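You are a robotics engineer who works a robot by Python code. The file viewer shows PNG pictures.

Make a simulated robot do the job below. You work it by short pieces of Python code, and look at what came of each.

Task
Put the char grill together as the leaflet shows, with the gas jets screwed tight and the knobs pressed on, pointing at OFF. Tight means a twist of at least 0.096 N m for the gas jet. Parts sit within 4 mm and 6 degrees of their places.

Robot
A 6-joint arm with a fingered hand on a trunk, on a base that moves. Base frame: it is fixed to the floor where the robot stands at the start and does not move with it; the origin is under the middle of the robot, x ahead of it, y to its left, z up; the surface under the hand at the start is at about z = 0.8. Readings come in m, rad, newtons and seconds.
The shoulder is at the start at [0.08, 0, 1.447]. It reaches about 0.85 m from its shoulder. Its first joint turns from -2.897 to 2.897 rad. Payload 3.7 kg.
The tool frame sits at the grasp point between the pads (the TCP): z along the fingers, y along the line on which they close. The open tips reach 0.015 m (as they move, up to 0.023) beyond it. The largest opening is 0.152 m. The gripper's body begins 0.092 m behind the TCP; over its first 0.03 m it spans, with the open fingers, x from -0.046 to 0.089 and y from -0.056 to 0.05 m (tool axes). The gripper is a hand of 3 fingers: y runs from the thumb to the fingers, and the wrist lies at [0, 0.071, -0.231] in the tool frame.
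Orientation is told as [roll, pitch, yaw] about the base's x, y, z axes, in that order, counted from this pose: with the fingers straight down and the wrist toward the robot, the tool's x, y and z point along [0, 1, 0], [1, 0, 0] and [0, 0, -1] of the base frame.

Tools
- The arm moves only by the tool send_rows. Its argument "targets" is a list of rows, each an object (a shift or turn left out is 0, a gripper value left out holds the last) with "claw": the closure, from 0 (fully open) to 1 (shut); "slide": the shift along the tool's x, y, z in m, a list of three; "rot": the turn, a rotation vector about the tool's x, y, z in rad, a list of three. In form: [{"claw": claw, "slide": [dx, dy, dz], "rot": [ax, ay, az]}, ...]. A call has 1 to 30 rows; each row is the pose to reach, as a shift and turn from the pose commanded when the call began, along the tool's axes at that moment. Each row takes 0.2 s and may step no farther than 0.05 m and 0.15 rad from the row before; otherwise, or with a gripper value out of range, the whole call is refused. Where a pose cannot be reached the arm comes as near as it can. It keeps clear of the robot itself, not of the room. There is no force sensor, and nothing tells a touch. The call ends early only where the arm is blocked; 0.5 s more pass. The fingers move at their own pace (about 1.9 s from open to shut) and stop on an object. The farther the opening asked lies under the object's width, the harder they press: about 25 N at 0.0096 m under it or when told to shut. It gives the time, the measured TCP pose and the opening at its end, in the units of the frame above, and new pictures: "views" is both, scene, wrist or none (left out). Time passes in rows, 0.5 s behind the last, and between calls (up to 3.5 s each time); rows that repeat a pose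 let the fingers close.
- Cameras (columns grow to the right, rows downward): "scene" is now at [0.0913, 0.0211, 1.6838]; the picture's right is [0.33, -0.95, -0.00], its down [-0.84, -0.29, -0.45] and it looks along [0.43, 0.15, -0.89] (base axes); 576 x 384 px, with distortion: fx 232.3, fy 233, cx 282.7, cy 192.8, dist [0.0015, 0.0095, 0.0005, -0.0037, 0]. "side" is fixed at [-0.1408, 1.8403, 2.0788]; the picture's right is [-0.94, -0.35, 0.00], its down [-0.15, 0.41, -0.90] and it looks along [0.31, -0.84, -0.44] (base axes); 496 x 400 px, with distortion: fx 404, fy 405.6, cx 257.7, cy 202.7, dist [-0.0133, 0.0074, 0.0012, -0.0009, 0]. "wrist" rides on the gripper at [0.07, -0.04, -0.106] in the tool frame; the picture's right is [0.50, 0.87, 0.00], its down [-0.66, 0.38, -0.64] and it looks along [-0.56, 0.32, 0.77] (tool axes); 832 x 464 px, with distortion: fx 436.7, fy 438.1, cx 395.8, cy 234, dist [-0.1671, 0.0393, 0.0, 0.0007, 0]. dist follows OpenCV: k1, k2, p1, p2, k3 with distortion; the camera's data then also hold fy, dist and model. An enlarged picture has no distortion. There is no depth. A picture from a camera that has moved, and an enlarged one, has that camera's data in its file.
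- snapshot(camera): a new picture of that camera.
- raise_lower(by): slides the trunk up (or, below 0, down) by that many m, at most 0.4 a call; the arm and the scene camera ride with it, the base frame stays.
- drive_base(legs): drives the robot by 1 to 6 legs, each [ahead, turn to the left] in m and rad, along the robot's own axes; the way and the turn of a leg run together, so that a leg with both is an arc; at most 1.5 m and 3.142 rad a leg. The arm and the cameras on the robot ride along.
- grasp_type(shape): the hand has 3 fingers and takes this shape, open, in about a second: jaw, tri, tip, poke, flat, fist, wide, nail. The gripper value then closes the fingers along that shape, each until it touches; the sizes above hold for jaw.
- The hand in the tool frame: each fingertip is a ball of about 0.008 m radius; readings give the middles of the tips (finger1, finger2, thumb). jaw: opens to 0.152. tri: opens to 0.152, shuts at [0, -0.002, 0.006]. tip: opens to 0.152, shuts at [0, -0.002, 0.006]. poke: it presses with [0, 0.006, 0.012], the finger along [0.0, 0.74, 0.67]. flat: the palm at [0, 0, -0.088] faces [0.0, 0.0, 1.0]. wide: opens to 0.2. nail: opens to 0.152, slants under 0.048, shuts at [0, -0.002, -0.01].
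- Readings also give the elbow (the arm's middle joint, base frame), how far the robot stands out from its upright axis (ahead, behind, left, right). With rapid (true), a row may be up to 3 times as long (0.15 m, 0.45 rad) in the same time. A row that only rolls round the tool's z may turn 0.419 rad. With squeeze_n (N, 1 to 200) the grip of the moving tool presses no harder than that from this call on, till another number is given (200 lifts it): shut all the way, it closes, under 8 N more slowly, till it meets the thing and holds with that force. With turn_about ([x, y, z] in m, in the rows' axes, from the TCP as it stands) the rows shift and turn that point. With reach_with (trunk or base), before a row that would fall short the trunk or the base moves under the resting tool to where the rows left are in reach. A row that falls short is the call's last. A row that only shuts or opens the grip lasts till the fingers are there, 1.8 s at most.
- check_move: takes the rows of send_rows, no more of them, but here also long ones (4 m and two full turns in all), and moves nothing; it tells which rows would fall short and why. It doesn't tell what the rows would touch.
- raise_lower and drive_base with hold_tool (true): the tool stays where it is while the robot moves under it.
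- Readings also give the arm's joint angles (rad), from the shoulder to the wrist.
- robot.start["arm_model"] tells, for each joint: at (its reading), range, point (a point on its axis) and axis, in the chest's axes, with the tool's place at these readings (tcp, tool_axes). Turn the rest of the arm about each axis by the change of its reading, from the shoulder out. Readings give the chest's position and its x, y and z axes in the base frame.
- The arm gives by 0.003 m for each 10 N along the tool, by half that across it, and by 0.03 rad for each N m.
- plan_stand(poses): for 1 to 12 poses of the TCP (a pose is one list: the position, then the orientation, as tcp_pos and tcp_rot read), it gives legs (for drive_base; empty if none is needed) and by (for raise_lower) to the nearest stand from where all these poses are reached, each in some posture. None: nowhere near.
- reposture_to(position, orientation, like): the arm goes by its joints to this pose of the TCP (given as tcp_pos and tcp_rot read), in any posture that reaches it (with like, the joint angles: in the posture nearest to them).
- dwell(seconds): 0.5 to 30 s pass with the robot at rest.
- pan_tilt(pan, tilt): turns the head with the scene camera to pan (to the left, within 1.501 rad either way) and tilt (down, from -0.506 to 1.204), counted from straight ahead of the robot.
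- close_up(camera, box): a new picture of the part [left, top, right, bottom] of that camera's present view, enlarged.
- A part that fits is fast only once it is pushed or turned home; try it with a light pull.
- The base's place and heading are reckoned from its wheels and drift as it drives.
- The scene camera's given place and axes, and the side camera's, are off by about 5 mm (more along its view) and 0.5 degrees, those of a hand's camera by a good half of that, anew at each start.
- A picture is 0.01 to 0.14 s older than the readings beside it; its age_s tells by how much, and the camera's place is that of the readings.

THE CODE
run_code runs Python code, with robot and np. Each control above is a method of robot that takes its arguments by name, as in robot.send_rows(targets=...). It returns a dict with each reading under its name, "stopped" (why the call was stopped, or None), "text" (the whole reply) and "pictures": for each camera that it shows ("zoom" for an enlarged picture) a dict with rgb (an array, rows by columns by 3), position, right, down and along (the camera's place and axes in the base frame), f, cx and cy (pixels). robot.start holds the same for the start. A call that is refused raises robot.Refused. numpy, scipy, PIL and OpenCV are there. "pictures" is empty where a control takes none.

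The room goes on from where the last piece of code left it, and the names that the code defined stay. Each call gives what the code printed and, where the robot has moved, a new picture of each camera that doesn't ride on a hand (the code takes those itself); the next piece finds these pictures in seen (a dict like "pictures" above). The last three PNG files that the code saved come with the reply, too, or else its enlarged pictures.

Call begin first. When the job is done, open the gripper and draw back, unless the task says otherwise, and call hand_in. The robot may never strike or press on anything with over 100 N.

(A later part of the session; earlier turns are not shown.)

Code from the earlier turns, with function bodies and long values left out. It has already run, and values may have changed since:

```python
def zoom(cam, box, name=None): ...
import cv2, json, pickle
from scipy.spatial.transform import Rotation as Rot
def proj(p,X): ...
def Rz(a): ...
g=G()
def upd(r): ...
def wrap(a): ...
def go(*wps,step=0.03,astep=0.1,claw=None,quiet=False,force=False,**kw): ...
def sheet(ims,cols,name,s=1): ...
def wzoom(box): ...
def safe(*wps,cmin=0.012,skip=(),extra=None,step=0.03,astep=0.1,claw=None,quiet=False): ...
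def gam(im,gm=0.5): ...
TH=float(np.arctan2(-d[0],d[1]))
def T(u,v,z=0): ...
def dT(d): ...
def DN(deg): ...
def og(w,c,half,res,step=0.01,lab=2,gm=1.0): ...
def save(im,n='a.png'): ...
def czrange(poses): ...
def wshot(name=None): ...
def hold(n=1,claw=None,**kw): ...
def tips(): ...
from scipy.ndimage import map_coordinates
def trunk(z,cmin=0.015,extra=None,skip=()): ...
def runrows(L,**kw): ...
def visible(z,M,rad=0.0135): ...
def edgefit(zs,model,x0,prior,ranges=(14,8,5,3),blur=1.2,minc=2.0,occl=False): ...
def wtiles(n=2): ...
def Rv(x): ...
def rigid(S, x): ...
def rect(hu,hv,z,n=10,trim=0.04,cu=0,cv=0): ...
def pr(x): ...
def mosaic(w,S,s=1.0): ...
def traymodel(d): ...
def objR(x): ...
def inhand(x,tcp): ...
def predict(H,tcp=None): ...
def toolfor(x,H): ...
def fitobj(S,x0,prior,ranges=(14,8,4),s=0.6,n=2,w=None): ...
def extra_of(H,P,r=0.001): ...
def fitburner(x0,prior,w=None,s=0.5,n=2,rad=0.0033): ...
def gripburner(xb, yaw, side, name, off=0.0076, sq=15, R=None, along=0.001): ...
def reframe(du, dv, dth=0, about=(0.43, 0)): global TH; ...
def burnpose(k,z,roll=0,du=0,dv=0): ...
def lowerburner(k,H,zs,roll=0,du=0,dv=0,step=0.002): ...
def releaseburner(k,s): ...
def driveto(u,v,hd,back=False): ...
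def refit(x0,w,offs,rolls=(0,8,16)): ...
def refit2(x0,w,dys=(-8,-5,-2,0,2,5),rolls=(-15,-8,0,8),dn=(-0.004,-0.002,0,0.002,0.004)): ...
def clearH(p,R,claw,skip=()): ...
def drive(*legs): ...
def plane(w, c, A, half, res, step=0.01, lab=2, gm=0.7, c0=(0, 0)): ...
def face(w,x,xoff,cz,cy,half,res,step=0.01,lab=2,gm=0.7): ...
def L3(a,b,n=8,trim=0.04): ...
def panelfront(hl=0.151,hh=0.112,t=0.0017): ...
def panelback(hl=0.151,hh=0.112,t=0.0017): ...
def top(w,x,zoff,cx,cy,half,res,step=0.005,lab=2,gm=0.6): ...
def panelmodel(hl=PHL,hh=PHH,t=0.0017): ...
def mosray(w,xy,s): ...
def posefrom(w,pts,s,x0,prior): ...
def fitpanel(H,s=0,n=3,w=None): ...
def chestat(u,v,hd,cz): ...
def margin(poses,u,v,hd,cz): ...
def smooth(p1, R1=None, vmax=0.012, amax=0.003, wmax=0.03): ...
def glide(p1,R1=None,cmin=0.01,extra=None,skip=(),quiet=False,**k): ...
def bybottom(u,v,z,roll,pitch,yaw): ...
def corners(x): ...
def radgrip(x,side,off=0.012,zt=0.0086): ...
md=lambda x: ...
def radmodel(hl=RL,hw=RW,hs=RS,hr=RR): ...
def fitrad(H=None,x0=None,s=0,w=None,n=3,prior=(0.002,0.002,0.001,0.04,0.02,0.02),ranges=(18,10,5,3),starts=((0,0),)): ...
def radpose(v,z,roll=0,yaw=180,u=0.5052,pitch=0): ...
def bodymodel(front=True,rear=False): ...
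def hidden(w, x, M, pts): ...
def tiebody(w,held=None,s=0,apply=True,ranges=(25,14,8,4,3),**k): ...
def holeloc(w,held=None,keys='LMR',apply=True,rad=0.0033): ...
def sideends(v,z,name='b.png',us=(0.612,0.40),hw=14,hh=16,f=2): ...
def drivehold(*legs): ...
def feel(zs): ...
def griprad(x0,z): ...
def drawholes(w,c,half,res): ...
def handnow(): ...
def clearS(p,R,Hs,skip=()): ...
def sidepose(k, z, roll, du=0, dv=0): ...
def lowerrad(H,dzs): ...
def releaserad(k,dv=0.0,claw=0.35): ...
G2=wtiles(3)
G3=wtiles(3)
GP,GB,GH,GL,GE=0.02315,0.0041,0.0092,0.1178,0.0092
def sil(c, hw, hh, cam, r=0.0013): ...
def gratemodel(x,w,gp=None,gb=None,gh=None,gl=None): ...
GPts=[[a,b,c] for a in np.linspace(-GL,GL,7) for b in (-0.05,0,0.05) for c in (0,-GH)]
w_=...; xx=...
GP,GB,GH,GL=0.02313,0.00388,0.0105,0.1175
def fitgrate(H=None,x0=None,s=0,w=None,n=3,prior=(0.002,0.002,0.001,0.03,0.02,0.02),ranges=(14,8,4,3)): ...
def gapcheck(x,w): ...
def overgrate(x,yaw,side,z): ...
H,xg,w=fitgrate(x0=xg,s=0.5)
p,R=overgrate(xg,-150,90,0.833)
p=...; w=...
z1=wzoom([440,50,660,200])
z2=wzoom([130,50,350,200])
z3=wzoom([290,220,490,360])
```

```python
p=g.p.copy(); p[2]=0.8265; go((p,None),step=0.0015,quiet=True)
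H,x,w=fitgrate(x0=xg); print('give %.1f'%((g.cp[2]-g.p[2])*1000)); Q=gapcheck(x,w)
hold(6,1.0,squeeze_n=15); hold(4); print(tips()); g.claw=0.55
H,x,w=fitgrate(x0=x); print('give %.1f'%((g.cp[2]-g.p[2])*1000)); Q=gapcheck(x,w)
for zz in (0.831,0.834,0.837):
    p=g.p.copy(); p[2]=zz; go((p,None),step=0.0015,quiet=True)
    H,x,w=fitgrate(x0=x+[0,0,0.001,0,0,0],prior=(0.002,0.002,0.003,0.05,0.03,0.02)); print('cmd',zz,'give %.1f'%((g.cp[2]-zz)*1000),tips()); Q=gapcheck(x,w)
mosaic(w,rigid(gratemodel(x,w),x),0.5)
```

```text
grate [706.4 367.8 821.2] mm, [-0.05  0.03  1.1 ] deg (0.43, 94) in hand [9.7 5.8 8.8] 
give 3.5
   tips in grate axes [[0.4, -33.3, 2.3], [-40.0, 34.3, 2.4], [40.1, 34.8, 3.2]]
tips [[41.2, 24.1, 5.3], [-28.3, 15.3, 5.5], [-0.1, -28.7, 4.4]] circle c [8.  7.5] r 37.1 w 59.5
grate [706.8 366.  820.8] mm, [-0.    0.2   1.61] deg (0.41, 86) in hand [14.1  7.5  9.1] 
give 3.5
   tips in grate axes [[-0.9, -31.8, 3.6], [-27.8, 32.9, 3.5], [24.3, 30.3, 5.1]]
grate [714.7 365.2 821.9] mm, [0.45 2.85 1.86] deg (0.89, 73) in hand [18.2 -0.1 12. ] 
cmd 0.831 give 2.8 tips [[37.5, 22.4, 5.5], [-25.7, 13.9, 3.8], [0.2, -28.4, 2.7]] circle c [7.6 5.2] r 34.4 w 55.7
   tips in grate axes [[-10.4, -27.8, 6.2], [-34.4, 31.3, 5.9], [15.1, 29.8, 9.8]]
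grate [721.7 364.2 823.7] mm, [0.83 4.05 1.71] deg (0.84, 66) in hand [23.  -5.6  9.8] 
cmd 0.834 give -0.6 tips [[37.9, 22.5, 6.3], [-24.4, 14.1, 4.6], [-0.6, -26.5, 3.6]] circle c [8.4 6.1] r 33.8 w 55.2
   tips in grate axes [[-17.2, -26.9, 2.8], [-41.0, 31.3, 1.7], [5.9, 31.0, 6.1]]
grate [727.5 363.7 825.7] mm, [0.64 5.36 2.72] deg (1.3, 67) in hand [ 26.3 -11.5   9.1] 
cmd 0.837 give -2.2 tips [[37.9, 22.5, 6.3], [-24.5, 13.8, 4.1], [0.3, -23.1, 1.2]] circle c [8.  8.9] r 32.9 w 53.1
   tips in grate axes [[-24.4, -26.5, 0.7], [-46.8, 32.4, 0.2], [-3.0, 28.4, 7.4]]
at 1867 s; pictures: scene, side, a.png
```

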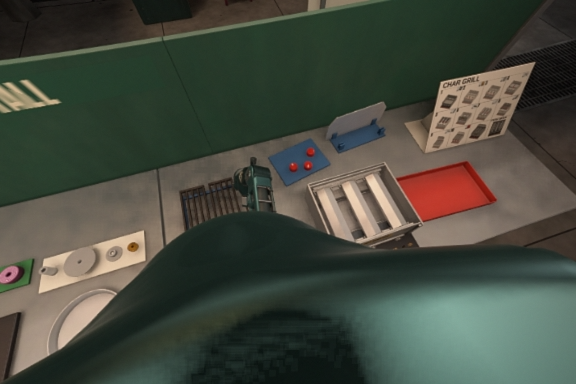

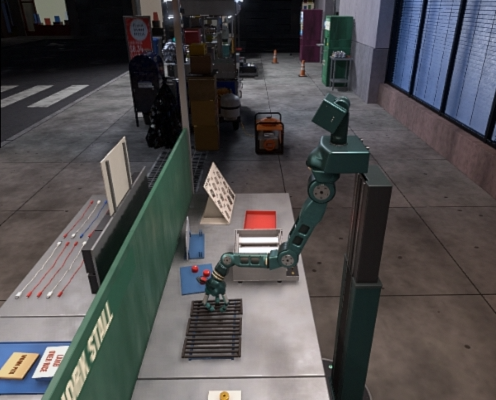

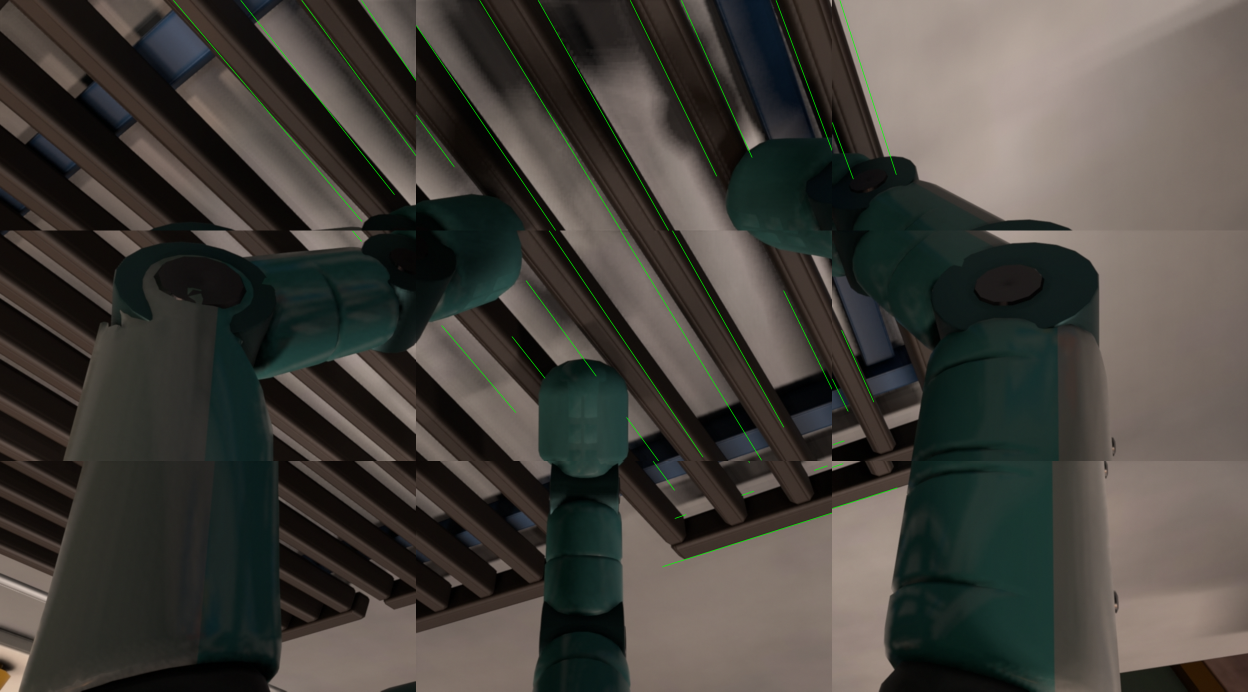

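```python
for z0 in (0.8207,0.824,0.828):
  for v0 in (0.366,0.363):
    H,x,_=fitgrate(x0=np.r_[0.7068,v0,z0,0,0,np.radians(1.6)],w=w,prior=(0.002,0.002,0.002,0.03,0.01,0.02))
z=zoom('side',[175,280,257,346]); save(cv2.resize(gam(z['rgb'],0.6),None,fx=3,fy=3,interpolation=cv2.INTER_CUBIC),'a.png')
```

```text
grate [712.8 365.  821.6] mm, [0.81 2.61 2.07] deg (1.2, 73) in hand [17.6  0.4 13.2] 
grate [705.1 362.7 821.2] mm, [0.02 0.22 3.34] deg (0.44, 80) in hand [15.5  8.2 13.6] 
grate [710.7 365.2 825.5] mm, [ 0.91 -0.04  2.39] deg (0.65, 67) in hand [16.3  2.1  9.3] 
grate [705.3 362.7 821.2] mm, [-0.01  0.27  3.36] deg (0.47, 79) in hand [15.6  8.  13.6] 
grate [706.7 364.8 829.2] mm, [-0.21 -1.29  2.44] deg (1.13, 53) in hand [14.5  5.7  5.5] 
grate [706.2 363.1 824.1] mm, [1.21 3.64 2.63] deg (1.26, 60) in hand [15.8  7.  10.7]
at 1869 s; pictures: a.png
```

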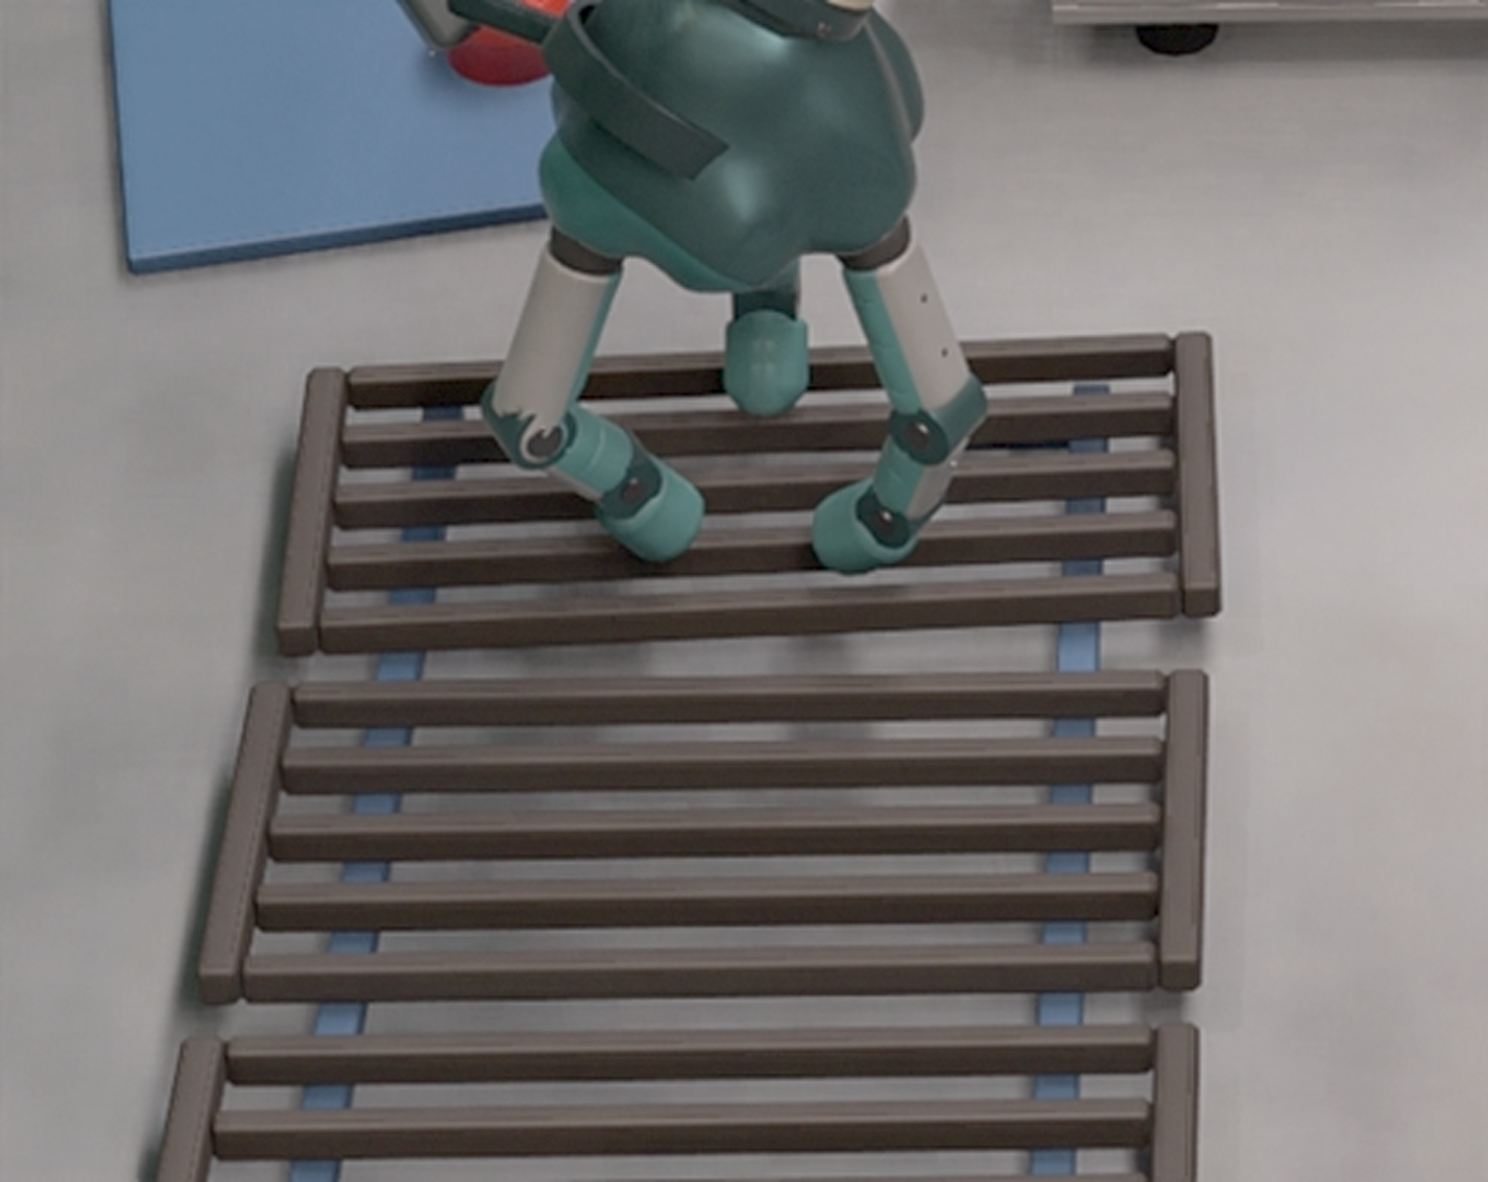

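```python
runrows([(g.p+[0,0,0.003],g.R,0.62),(g.p+[0,0,0.007],g.R,0.62),(g.p+[0,0,0.012],g.R,0.62),(g.p+[0,0,0.018],g.R,0.5)]); g.free=True
safe((T(0.706,0.384,0.865),DN(-147)),claw=0.0,cmin=0.005); hold(4); wshot()
H,xg,w=fitgrate(x0=np.r_[0.7052,0.3627,0.821,0,0,np.radians(3.3)],s=0.5,ranges=(25,14,8,4,3))
_,xg2,_=fitgrate(x0=np.r_[0.7035,0.486,0.821,0,0,np.radians(1.1)],w=w,prior=(0.002,0.002,0.0001,0.001,0.001,0.02))
```

```text
at T [0.7063 0.3839 0.8651] yaw -146.9 d [ 0.3 -0.1  0.1] da [ 1. -3.  2.] w 0.113 cz 1.4383
grate [710.9 366.5 815.1] mm, [0.39 5.55 3.65] deg (0.93, 105) in hand [17.2  5.6 50.1] 
grate [702.5 487.1 820.8] mm, [ 0.36 -0.    1.04] deg (0.55, 109) in hand [-88.6 -53.2  44.4]
at 1874 s; pictures: scene, side, a.png
```

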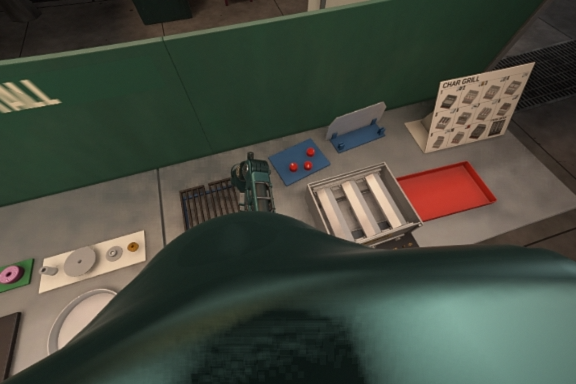

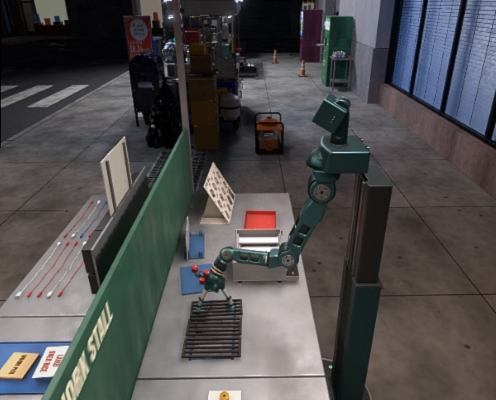

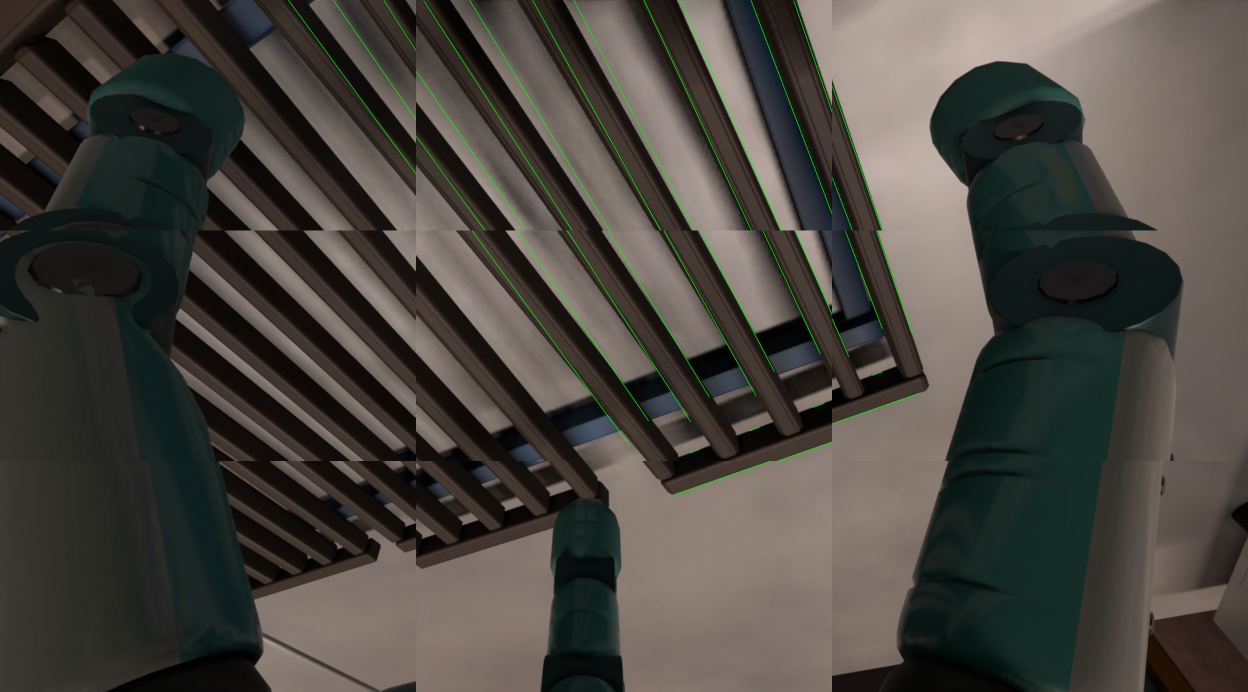

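```python
def coarsegrate(x0,w,dv=0.008,dy=3,dz=(0,),dr=(0,)):
    im=cv2.GaussianBlur(gam(w['rgb'],0.6).astype('f4').sum(2),(0,0),1.0); xs=np.linspace(-0.1,0.1,21); best=None
    PB=np.array([[a,i*GP,-GH/2] for i in range(-2,3) for a in xs]); w=dict(w); 
    ok=visible(w,T(*x0[:3])+PB@objR(x0).T); PB=PB[ok]
    for z in dz:
      for ro in dr:
        for yy in np.arange(-dy,dy+0.01,0.5):
          for d in np.arange(-dv,dv+1e-6,0.001):
            x=np.array(x0,float); x[5]+=np.radians(yy); x[3]+=np.radians(ro); x[:3]+=Rz(x[5])@[0,d,z]; R=objR(x); c=T(*x[:3]); v=[]
            for o in (-0.0025,0.0025,-0.009,0.009):
                uv=proj(w,c+(PB+[0,o,0])@R.T); m=(uv[:,0]>1)&(uv[:,0]<830)&(uv[:,1]>1)&(uv[:,1]<462)
                v.append(np.where(m,map_coordinates(im,[np.clip(uv[:,1],0,463),np.clip(uv[:,0],0,831)],order=1),np.nan))
            s=np.nanmean(v[2]+v[3]-v[0]-v[1])
            if best is None or s>best[0]: best=(s,x)
    return best[1]
def findgrate(x0,w=None,s=0,H=None,prior=(0.002,0.002,0.001,0.03,0.02,0.02),**k):
    w=wtiles(3) if w is None else w
    x=coarsegrate(np.array(x0,float),w,**k); return fitgrate(H,x0=x,w=w,s=s,prior=prior,ranges=(9,6,4,3))
H,xg,w=findgrate(np.r_[0.7052,0.3627,0.821,0,0,np.radians(3.3)],w=w,s=0.5)
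```

```text
grate [705.7 366.8 821.4] mm, [0.01 0.2  4.22] deg (0.43, 112) in hand [14.1  9.7 43.8]
at 1874 s; pictures: a.png
```

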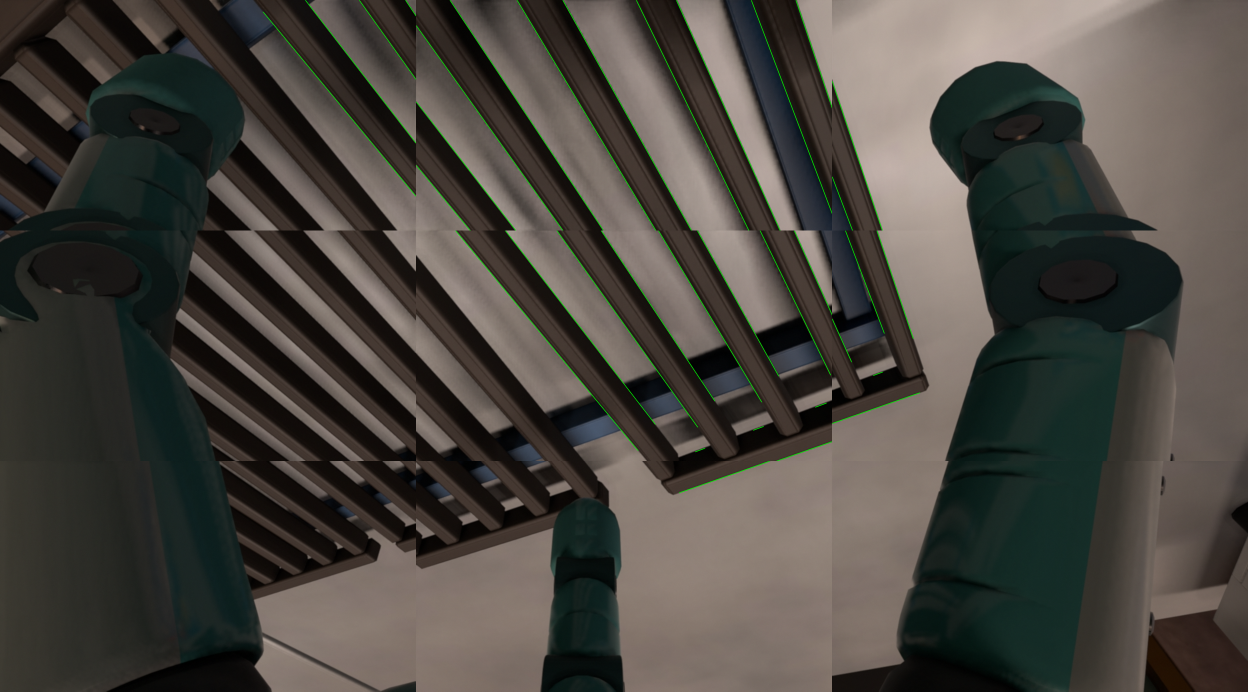

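```python
def outerpose(xg,gap,yaw,side,z,claw=0.02):
    # two-finger side (azimuth side) centred in a gap of the given width beside the grate
    y=np.degrees(wrap(2*xg[5])/2); r=0.008+0.076*(1-claw)
    return T(xg[0],xg[1],z)+Rz(TH+np.radians(side+y))@[0.05015+gap/2-r/2,0,0],DN(yaw+y)
xx=xg.copy(); xx[5]=np.radians(2.9)
hold(2,0.02)
safe(outerpose(xx,0.020,-150,90,0.842),cmin=0.003,step=0.012); wshot()
H,x,w=findgrate(xg); Q=gapcheck(x,w)
g.free=False
for zz in (0.832,0.826,0.8215):
    p=g.p.copy(); p[2]=zz; go((p,None),step=0.002,quiet=True); wshot(); print('cmd',zz,'give %.1f'%((g.cp[2]-zz)*1000))
    if g.cp[2]-zz>0.0035: break
H,x,w=findgrate(xg,s=0.5); Q=gapcheck(x,w)
```

```text
at T [0.7048 0.3861 0.8421] yaw -146.9 d [0.  0.4 0.1] da [ 1. -3.  4.] w 0.1484 cz 1.4383
grate [706.2 366.6 821.8] mm, [0.05 0.11 4.08] deg (0.47, 123) in hand [17.   9.2 20.1] 
   tips in grate axes [[-1.8, -62.3, 14.1], [-70.3, 62.0, 14.4], [71.4, 58.4, 13.5]]
cmd 0.832 give 2.5
cmd 0.826 give 5.1
grate [705.8 365.6 820.7] mm, [ 0.09 -0.    4.37] deg (0.47, 119) in hand [16.5  9.9 10. ] 
   tips in grate axes [[-1.0, -62.5, 3.2], [-69.5, 61.9, 3.2], [74.5, 60.3, 7.5]]
at 1878 s; pictures: scene, side, a.png
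```

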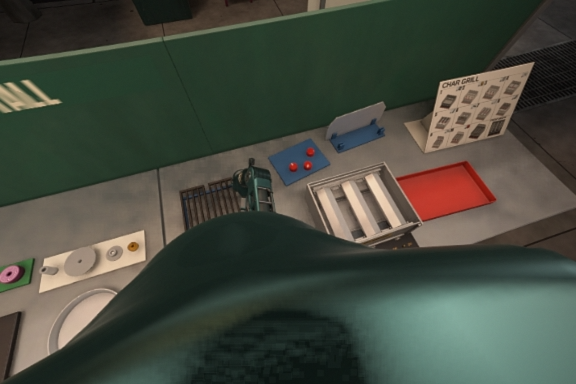

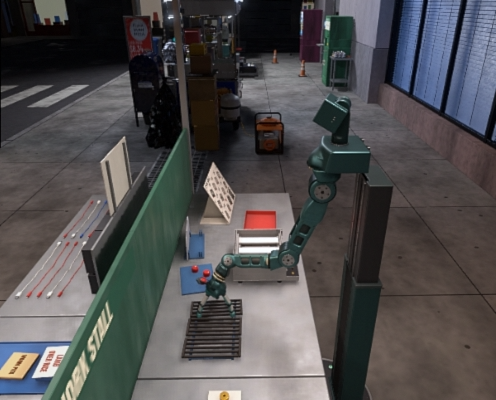

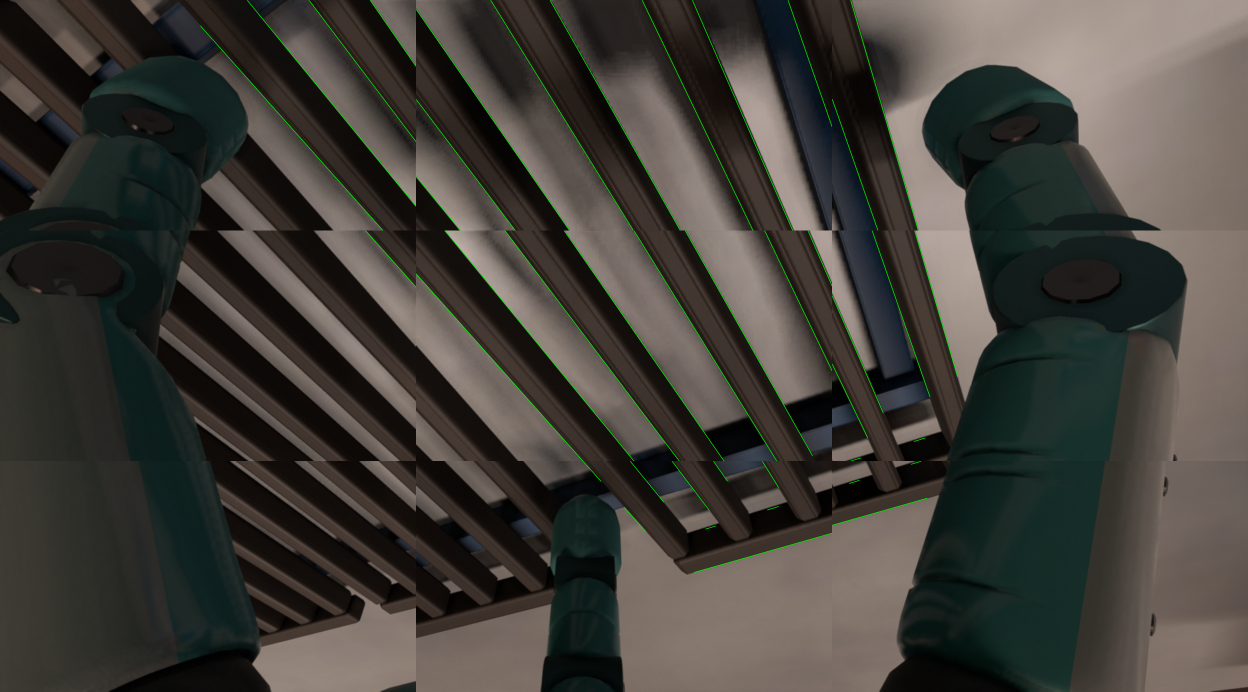

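```python
p=g.p.copy(); p[2]=0.839; go((p,None),step=0.003,quiet=True)
p=p+Rz(TH)@[0,-0.003,0]; go((p,None),step=0.003,quiet=True)
p[2]=0.8305; go((p,None),step=0.002,quiet=True); wshot(); print('give',dT(g.cp-g.p)*1000)
p=p+Rz(TH)@[0,-0.009,-0.002]; go((p,None),step=0.001,quiet=True); wshot(); print('give',dT(g.cp-g.p)*1000)
H,x,w=findgrate(xg+[0,-0.009,0,0,0,0],s=0.5); Q=gapcheck(x,w)
_,xg2,_=findgrate(xg2,w=w,dv=0.004,dy=2,prior=(0.002,0.002,0.0001,0.001,0.001,0.02))
```

```text
give [-0.4427 -0.4955  0.7944]
give [-0.6774  0.5021  0.1123]
grate [704.5 358.8 821. ] mm, [0.07 0.08 2.9 ] deg (0.47, 116) in hand [13.4  8.2  7.6] 
   tips in grate axes [[0.7, -66.1, 1.3], [-72.9, 57.6, 1.5], [71.1, 57.2, 2.2]]
grate [702.1 480.  820.8] mm, [-0.13  0.    1.42] deg (0.34, 83) in hand [-89.5 -56.2   8.4]
at 1884 s; pictures: scene, side, a.png
```

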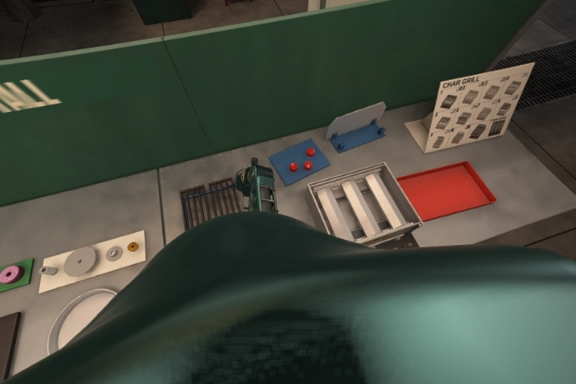

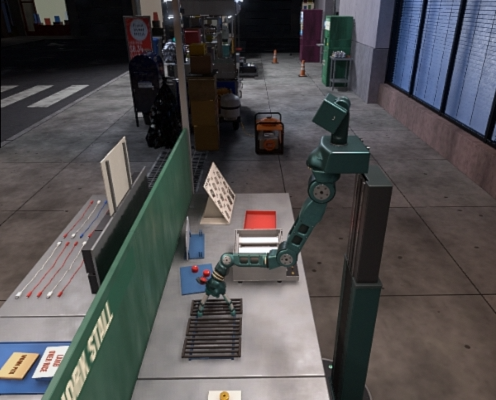

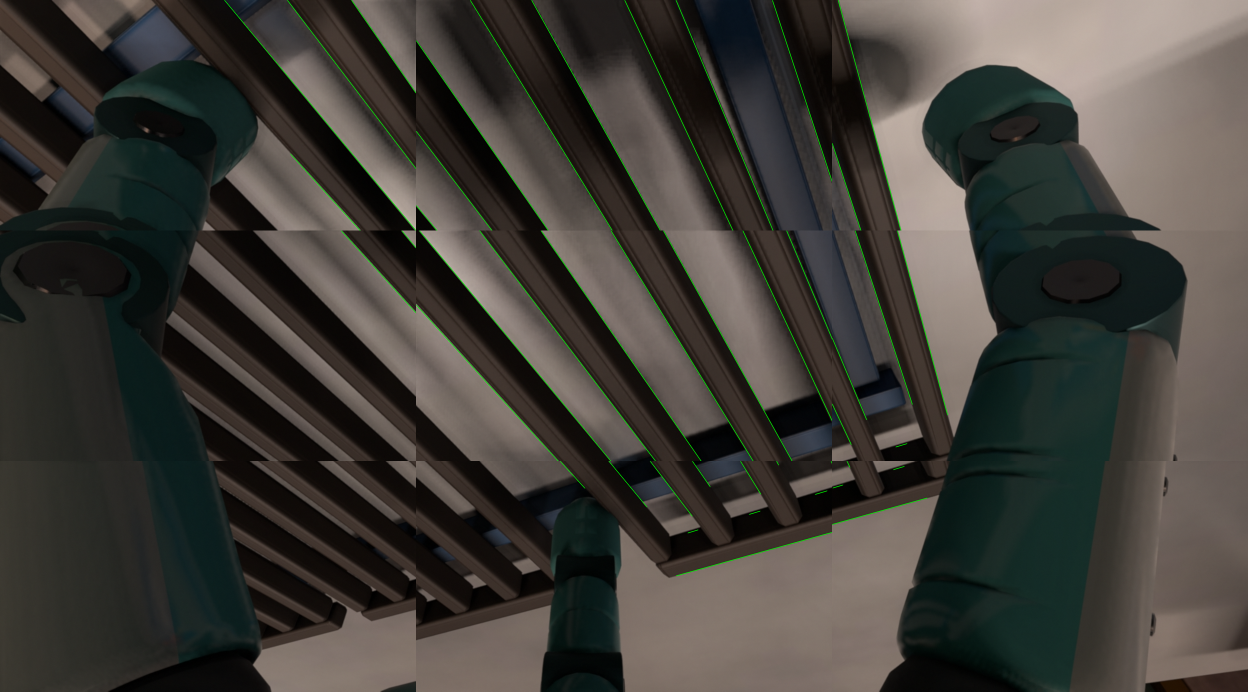

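```python
p=g.p+Rz(TH)@[0,-0.003,0]; go((p,None),step=0.001,quiet=True)
for zz in (0.825,0.8215):
    p=g.p.copy(); p[2]=zz; go((p,None),step=0.002,quiet=True); wshot(); print('cmd',zz,'give %.1f'%((g.cp[2]-zz)*1000))
    if g.cp[2]-zz>0.003: break
H,xg,w=findgrate(x+[0,-0.003,0,0,0,0],s=0.5); Q=gapcheck(xg,w)
```

```text
cmd 0.825 give 0.1
cmd 0.8215 give 1.6
grate [705.2 354.9 821.6] mm, [0.19 0.02 2.94] deg (0.51, 116) in hand [13.4  8.4  1.4] 
   tips in grate axes [[0.8, -65.9, -4.8], [-72.3, 57.0, -4.3], [72.3, 57.2, -4.3]]
at 1886 s; pictures: scene, side, a.png
```

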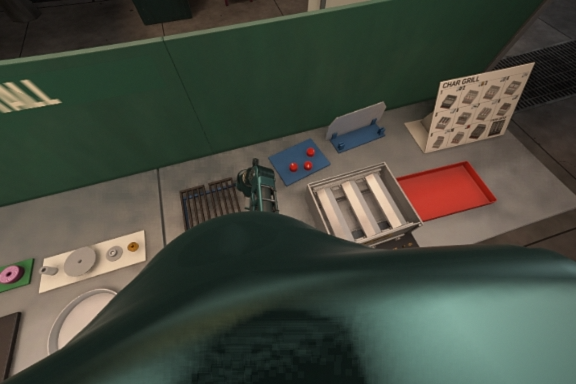

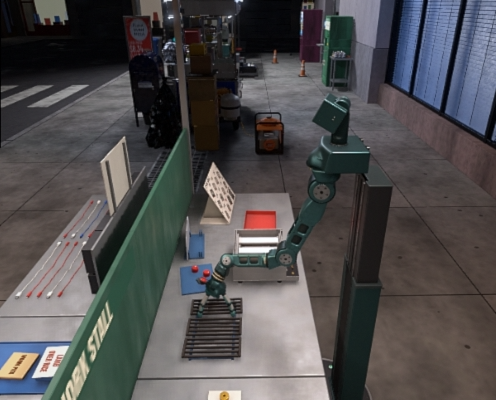

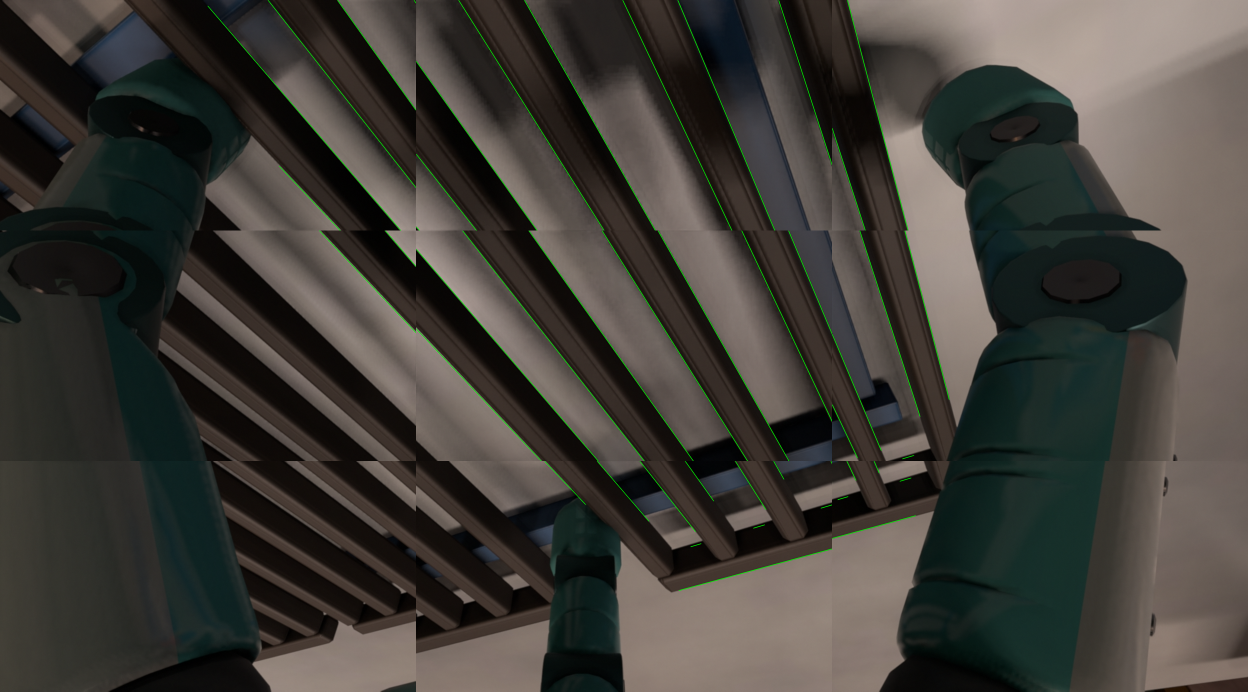

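```python
hold(3,0.06); p=g.p.copy(); p[2]=0.8203; go((p,None),step=0.002,quiet=True)
hold(6,1.0,squeeze_n=15); hold(6); print(tips()); g.claw=0.15
H,x,w=findgrate(xg+[0,-0.005,0,0,0,0]); Q=gapcheck(x,w)
go((g.p+[0,0,0.009],None),step=0.002,quiet=True); g.free=True
w=wtiles(3); H,x,w=findgrate(predict(H),w=w,H=H,dv=0.002,dy=1,dz=(0,-0.003,-0.006)); Q=gapcheck(x,w); print(tips())
p0=g.p.copy(); go((p0+[0,0,0.012],None),(p0,None),step=0.012,quiet=True); upd(robot.dwell(seconds=2)); print(tips())
H,x,w=fitgrate(H,s=0.5,ranges=(9,6,4,3)); Q=gapcheck(x,w)
```

```text
tips [[67.3, 38.8, 6.3], [-57.8, 33.6, 7.9], [0.0, -68.2, 8.3]] circle c [6.1 2.6] r 71.1 w 131.4
grate [705.1 350.2 821.7] mm, [0.17 0.   3.21] deg (0.5, 104) in hand [18.7 11.6 -1.2] 
   tips in grate axes [[0.7, -55.6, -7.7], [-57.1, 55.4, -9.1], [59.9, 56.0, -9.1]]
grate [705.2 347.9 828.7] mm, [-0.61  0.01  3.02] deg (0.5, 105) in hand [19.4 12.  -0. ] change [0.7 0.4 1.2] [-0.5 -0.2 -0. ]
   tips in grate axes [[0.6, -54.8, -7.0], [-55.7, 55.5, -8.4], [59.2, 56.2, -7.1]]
tips [[67.3, 38.8, 6.3], [-56.3, 32.7, 9.0], [0.3, -67.2, 7.7]] circle c [7.1 2.7] r 70.2 w 130.2
tips [[67.3, 38.8, 6.3], [-56.2, 33.9, 9.2], [0.3, -67.2, 7.7]] circle c [6.9 2.8] r 70.3 w 130.1
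grate [705.1 347.7 828.7] mm, [-0.61  0.1   3.1 ] deg (0.5, 106) in hand [19.6 11.9  0.3] change [ 0.2 -0.1  0.3] [-0.1  0.1  0.1]
   tips in grate axes [[0.4, -54.7, -6.8], [-56.7, 54.9, -8.3], [59.1, 56.2, -6.5]]
at 1895 s; pictures: scene, side, a.png
```

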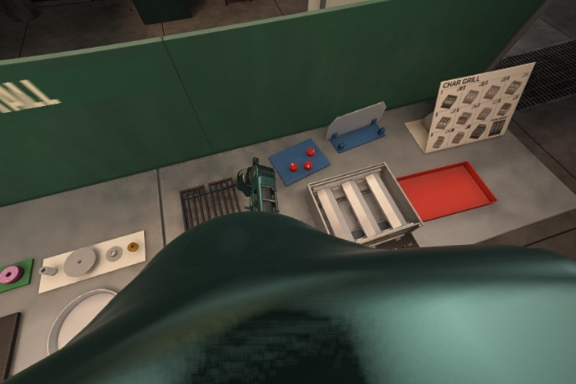

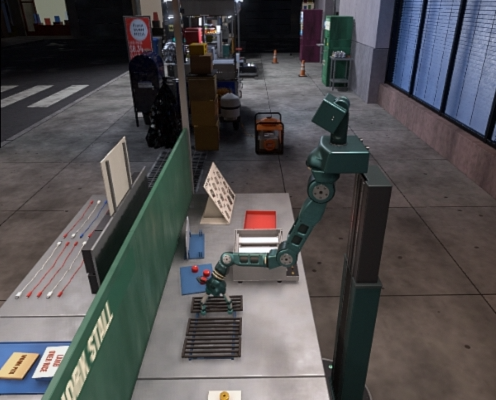

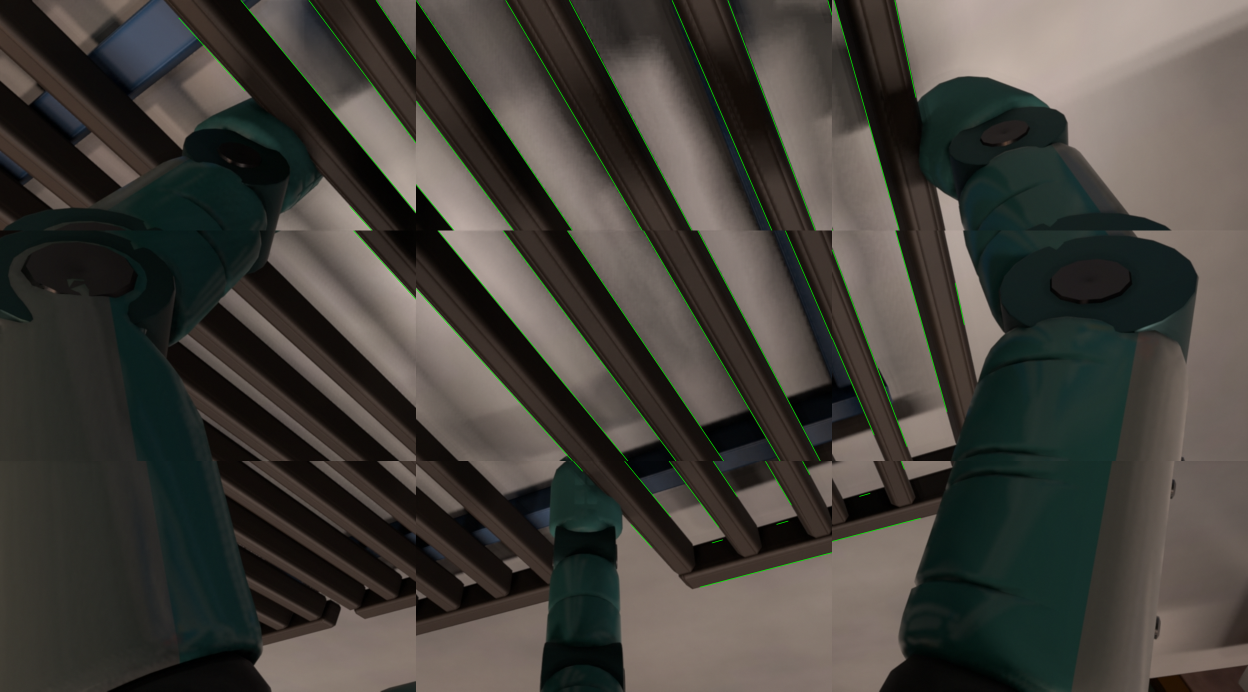

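```python
reframe(-0.0025,0.016,1.14,about=(0.705,0.471))
def gratepose(v,z,roll=0,u=0.5058,yaw=0): return np.r_[u,v,z,np.radians([roll,0,yaw])]
ex=extra_of(H,GPts)
print(czrange([toolfor(gratepose(-0.072,z),H) for z in (0.9305,0.98)]))
glide(g.p+[0,0,0.03],vmax=0.008,cmin=-1,quiet=True)
glide(g.p+[0,0,0.09],extra=ex,vmax=0.015,quiet=True)
trunk(1.465)
glide(*toolfor(gratepose(-0.04,0.985),H),extra=ex,vmax=0.016)
H,x,w=fitgrate(H,s=0.5,ranges=(9,6,4,3)); print(tips())
save(og(w,(0.48,0,0.9375),(0.13,0.18),0.00025,gm=0.7),'b.png')
```

```text
[(1.39, 0.05), (1.4, 0.07), (1.41, 0.09), (1.42, 0.12), (1.43, 0.14), (1.44, 0.17), (1.45, 0.2), (1.46, 0.23), (1.47, 0.26), (1.48, 0.29)]
chest 1.4652 tcp [0.7061 0.354  0.9763]
at T [ 0.5057 -0.0186  0.986 ] yaw -150.0 d [-0.7 -1.5  0.4] da [2. 3. 3.] w 0.1294 cz 1.4654
grate [505.8 -41.2 984.5] mm, [ 0.05 -0.17  0.12] deg (0.49, 108) in hand [20.2 11.7  0.8] change [ 0.6 -0.3  0.5] [ 0.  -0.2  0.1]
tips [[67.3, 38.8, 6.3], [-56.1, 32.0, 8.9], [0.1, -65.6, 7.4]] circle c [7.4 3.6] r 69.5 w 129.4
at 1911 s; pictures: scene, side, a.png, b.png
```

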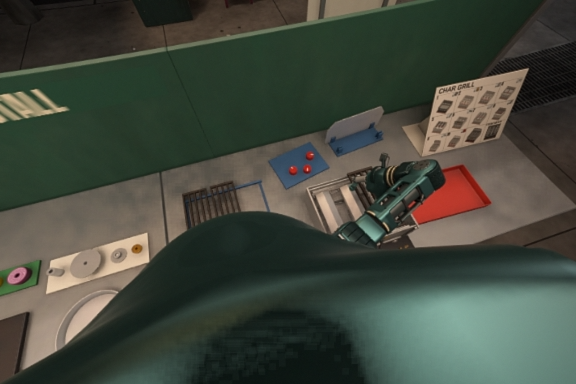

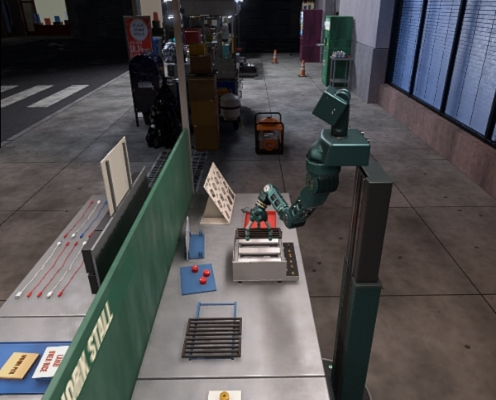

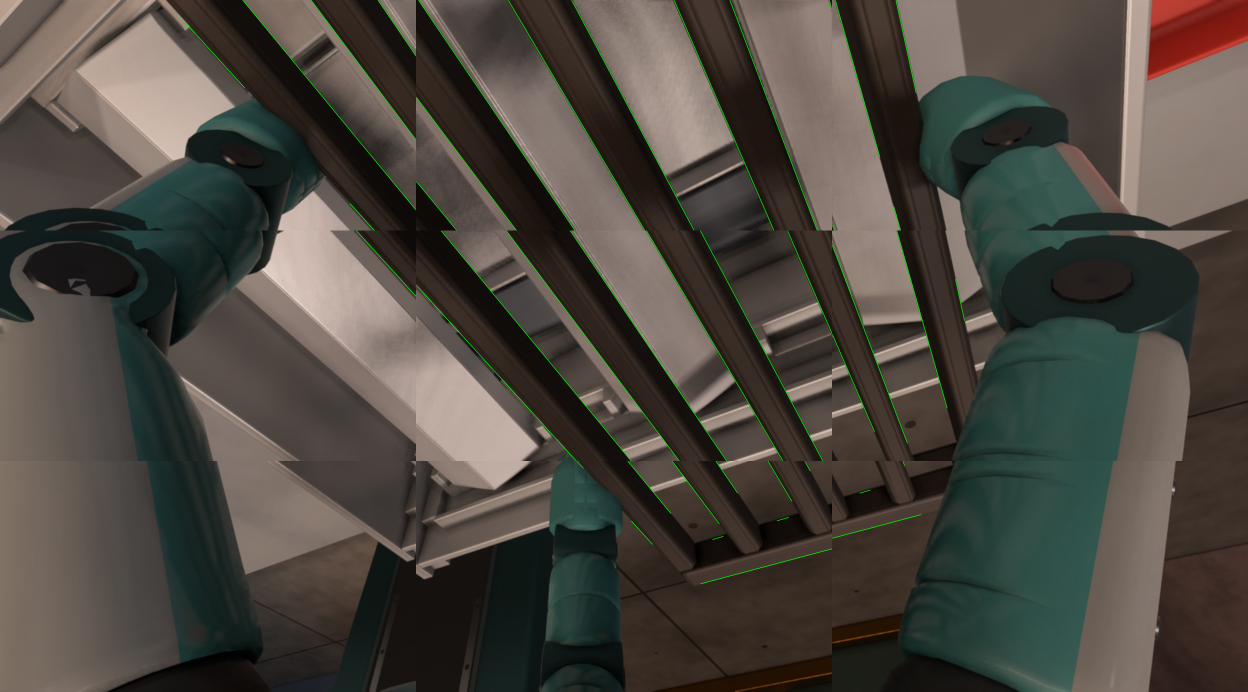

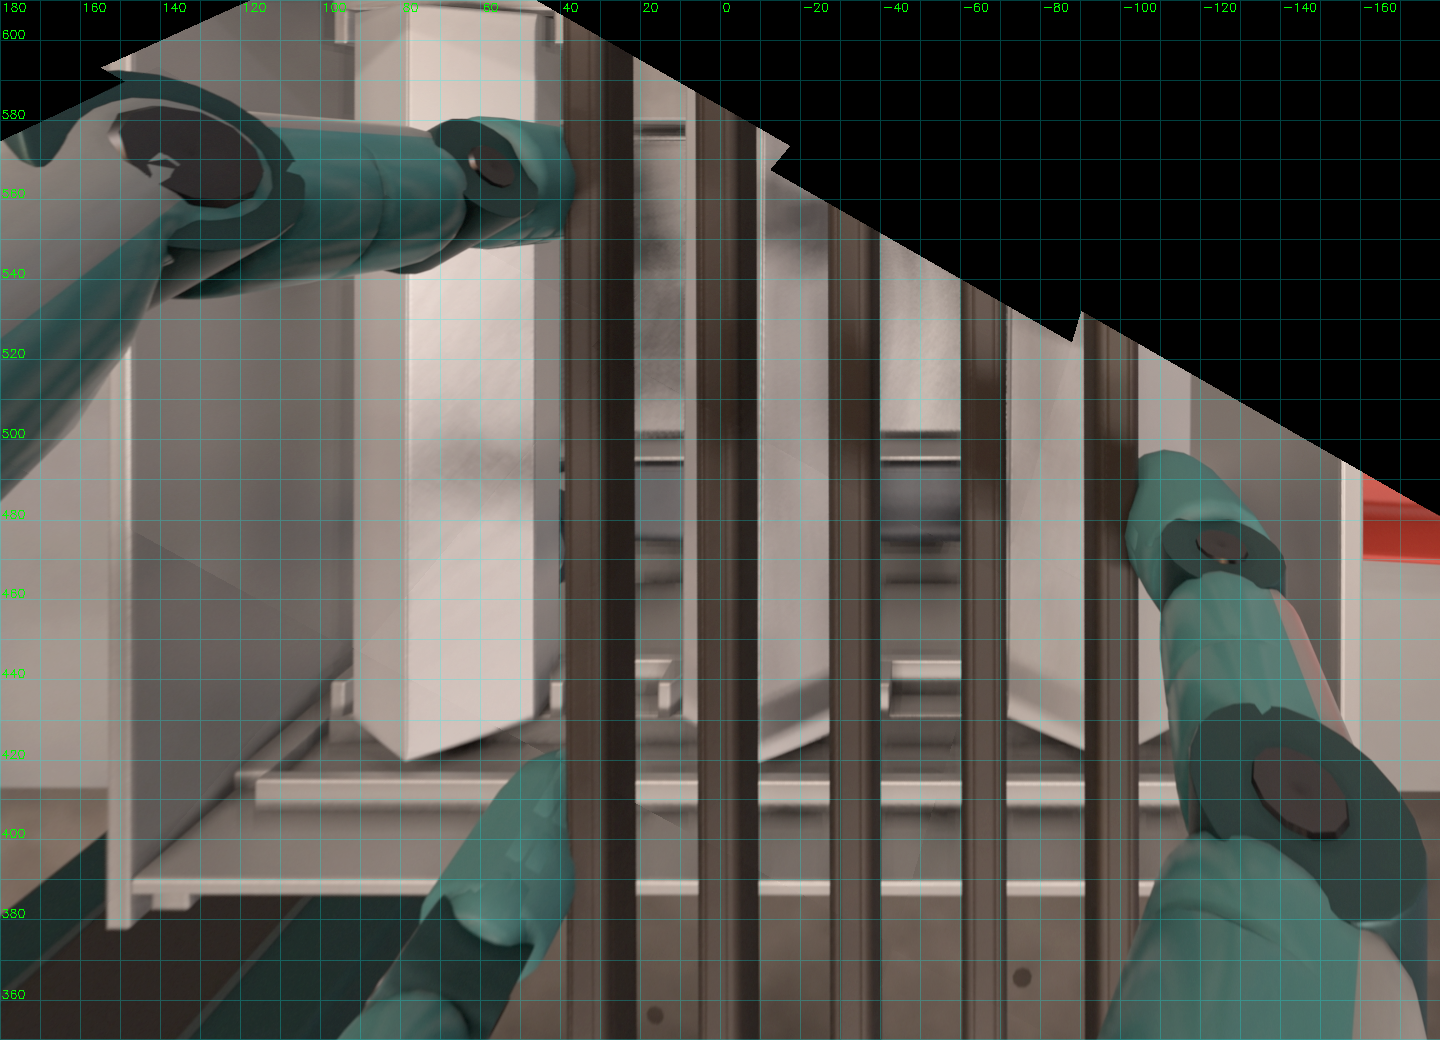

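```python
reframe(0.0001,-0.0037,-0.09,about=(0.5,0))
glide(*toolfor(gratepose(-0.072,0.9505),H),cmin=0.003,vmax=0.008)
H,x,w=fitgrate(H,ranges=(9,6,4,3))
sideends(-0.06,0.945,us=(0.612,0.388))
print(clearS(*toolfor(gratepose(-0.072,0.9305),H),handnow()))
```

```text
at T [ 0.5052 -0.048   0.9512] yaw -150.4 d [-0.7  0.7 -0.4] da [ 1. -2. -2.] w 0.1293 cz 1.4654
grate [505.4 -71.7 950.3] mm, [-0.    0.02  0.01] deg (0.5, 109) in hand [20.2 11.6  1. ] change [ 0.  -0.   0.2] [-0.  0.  0.]
[('rR', (-0.7, 5)), ('rM', (0.6, 17)), ('wallR', (15.3, 6))]
at 1913 s; pictures: scene, side, b.png
```

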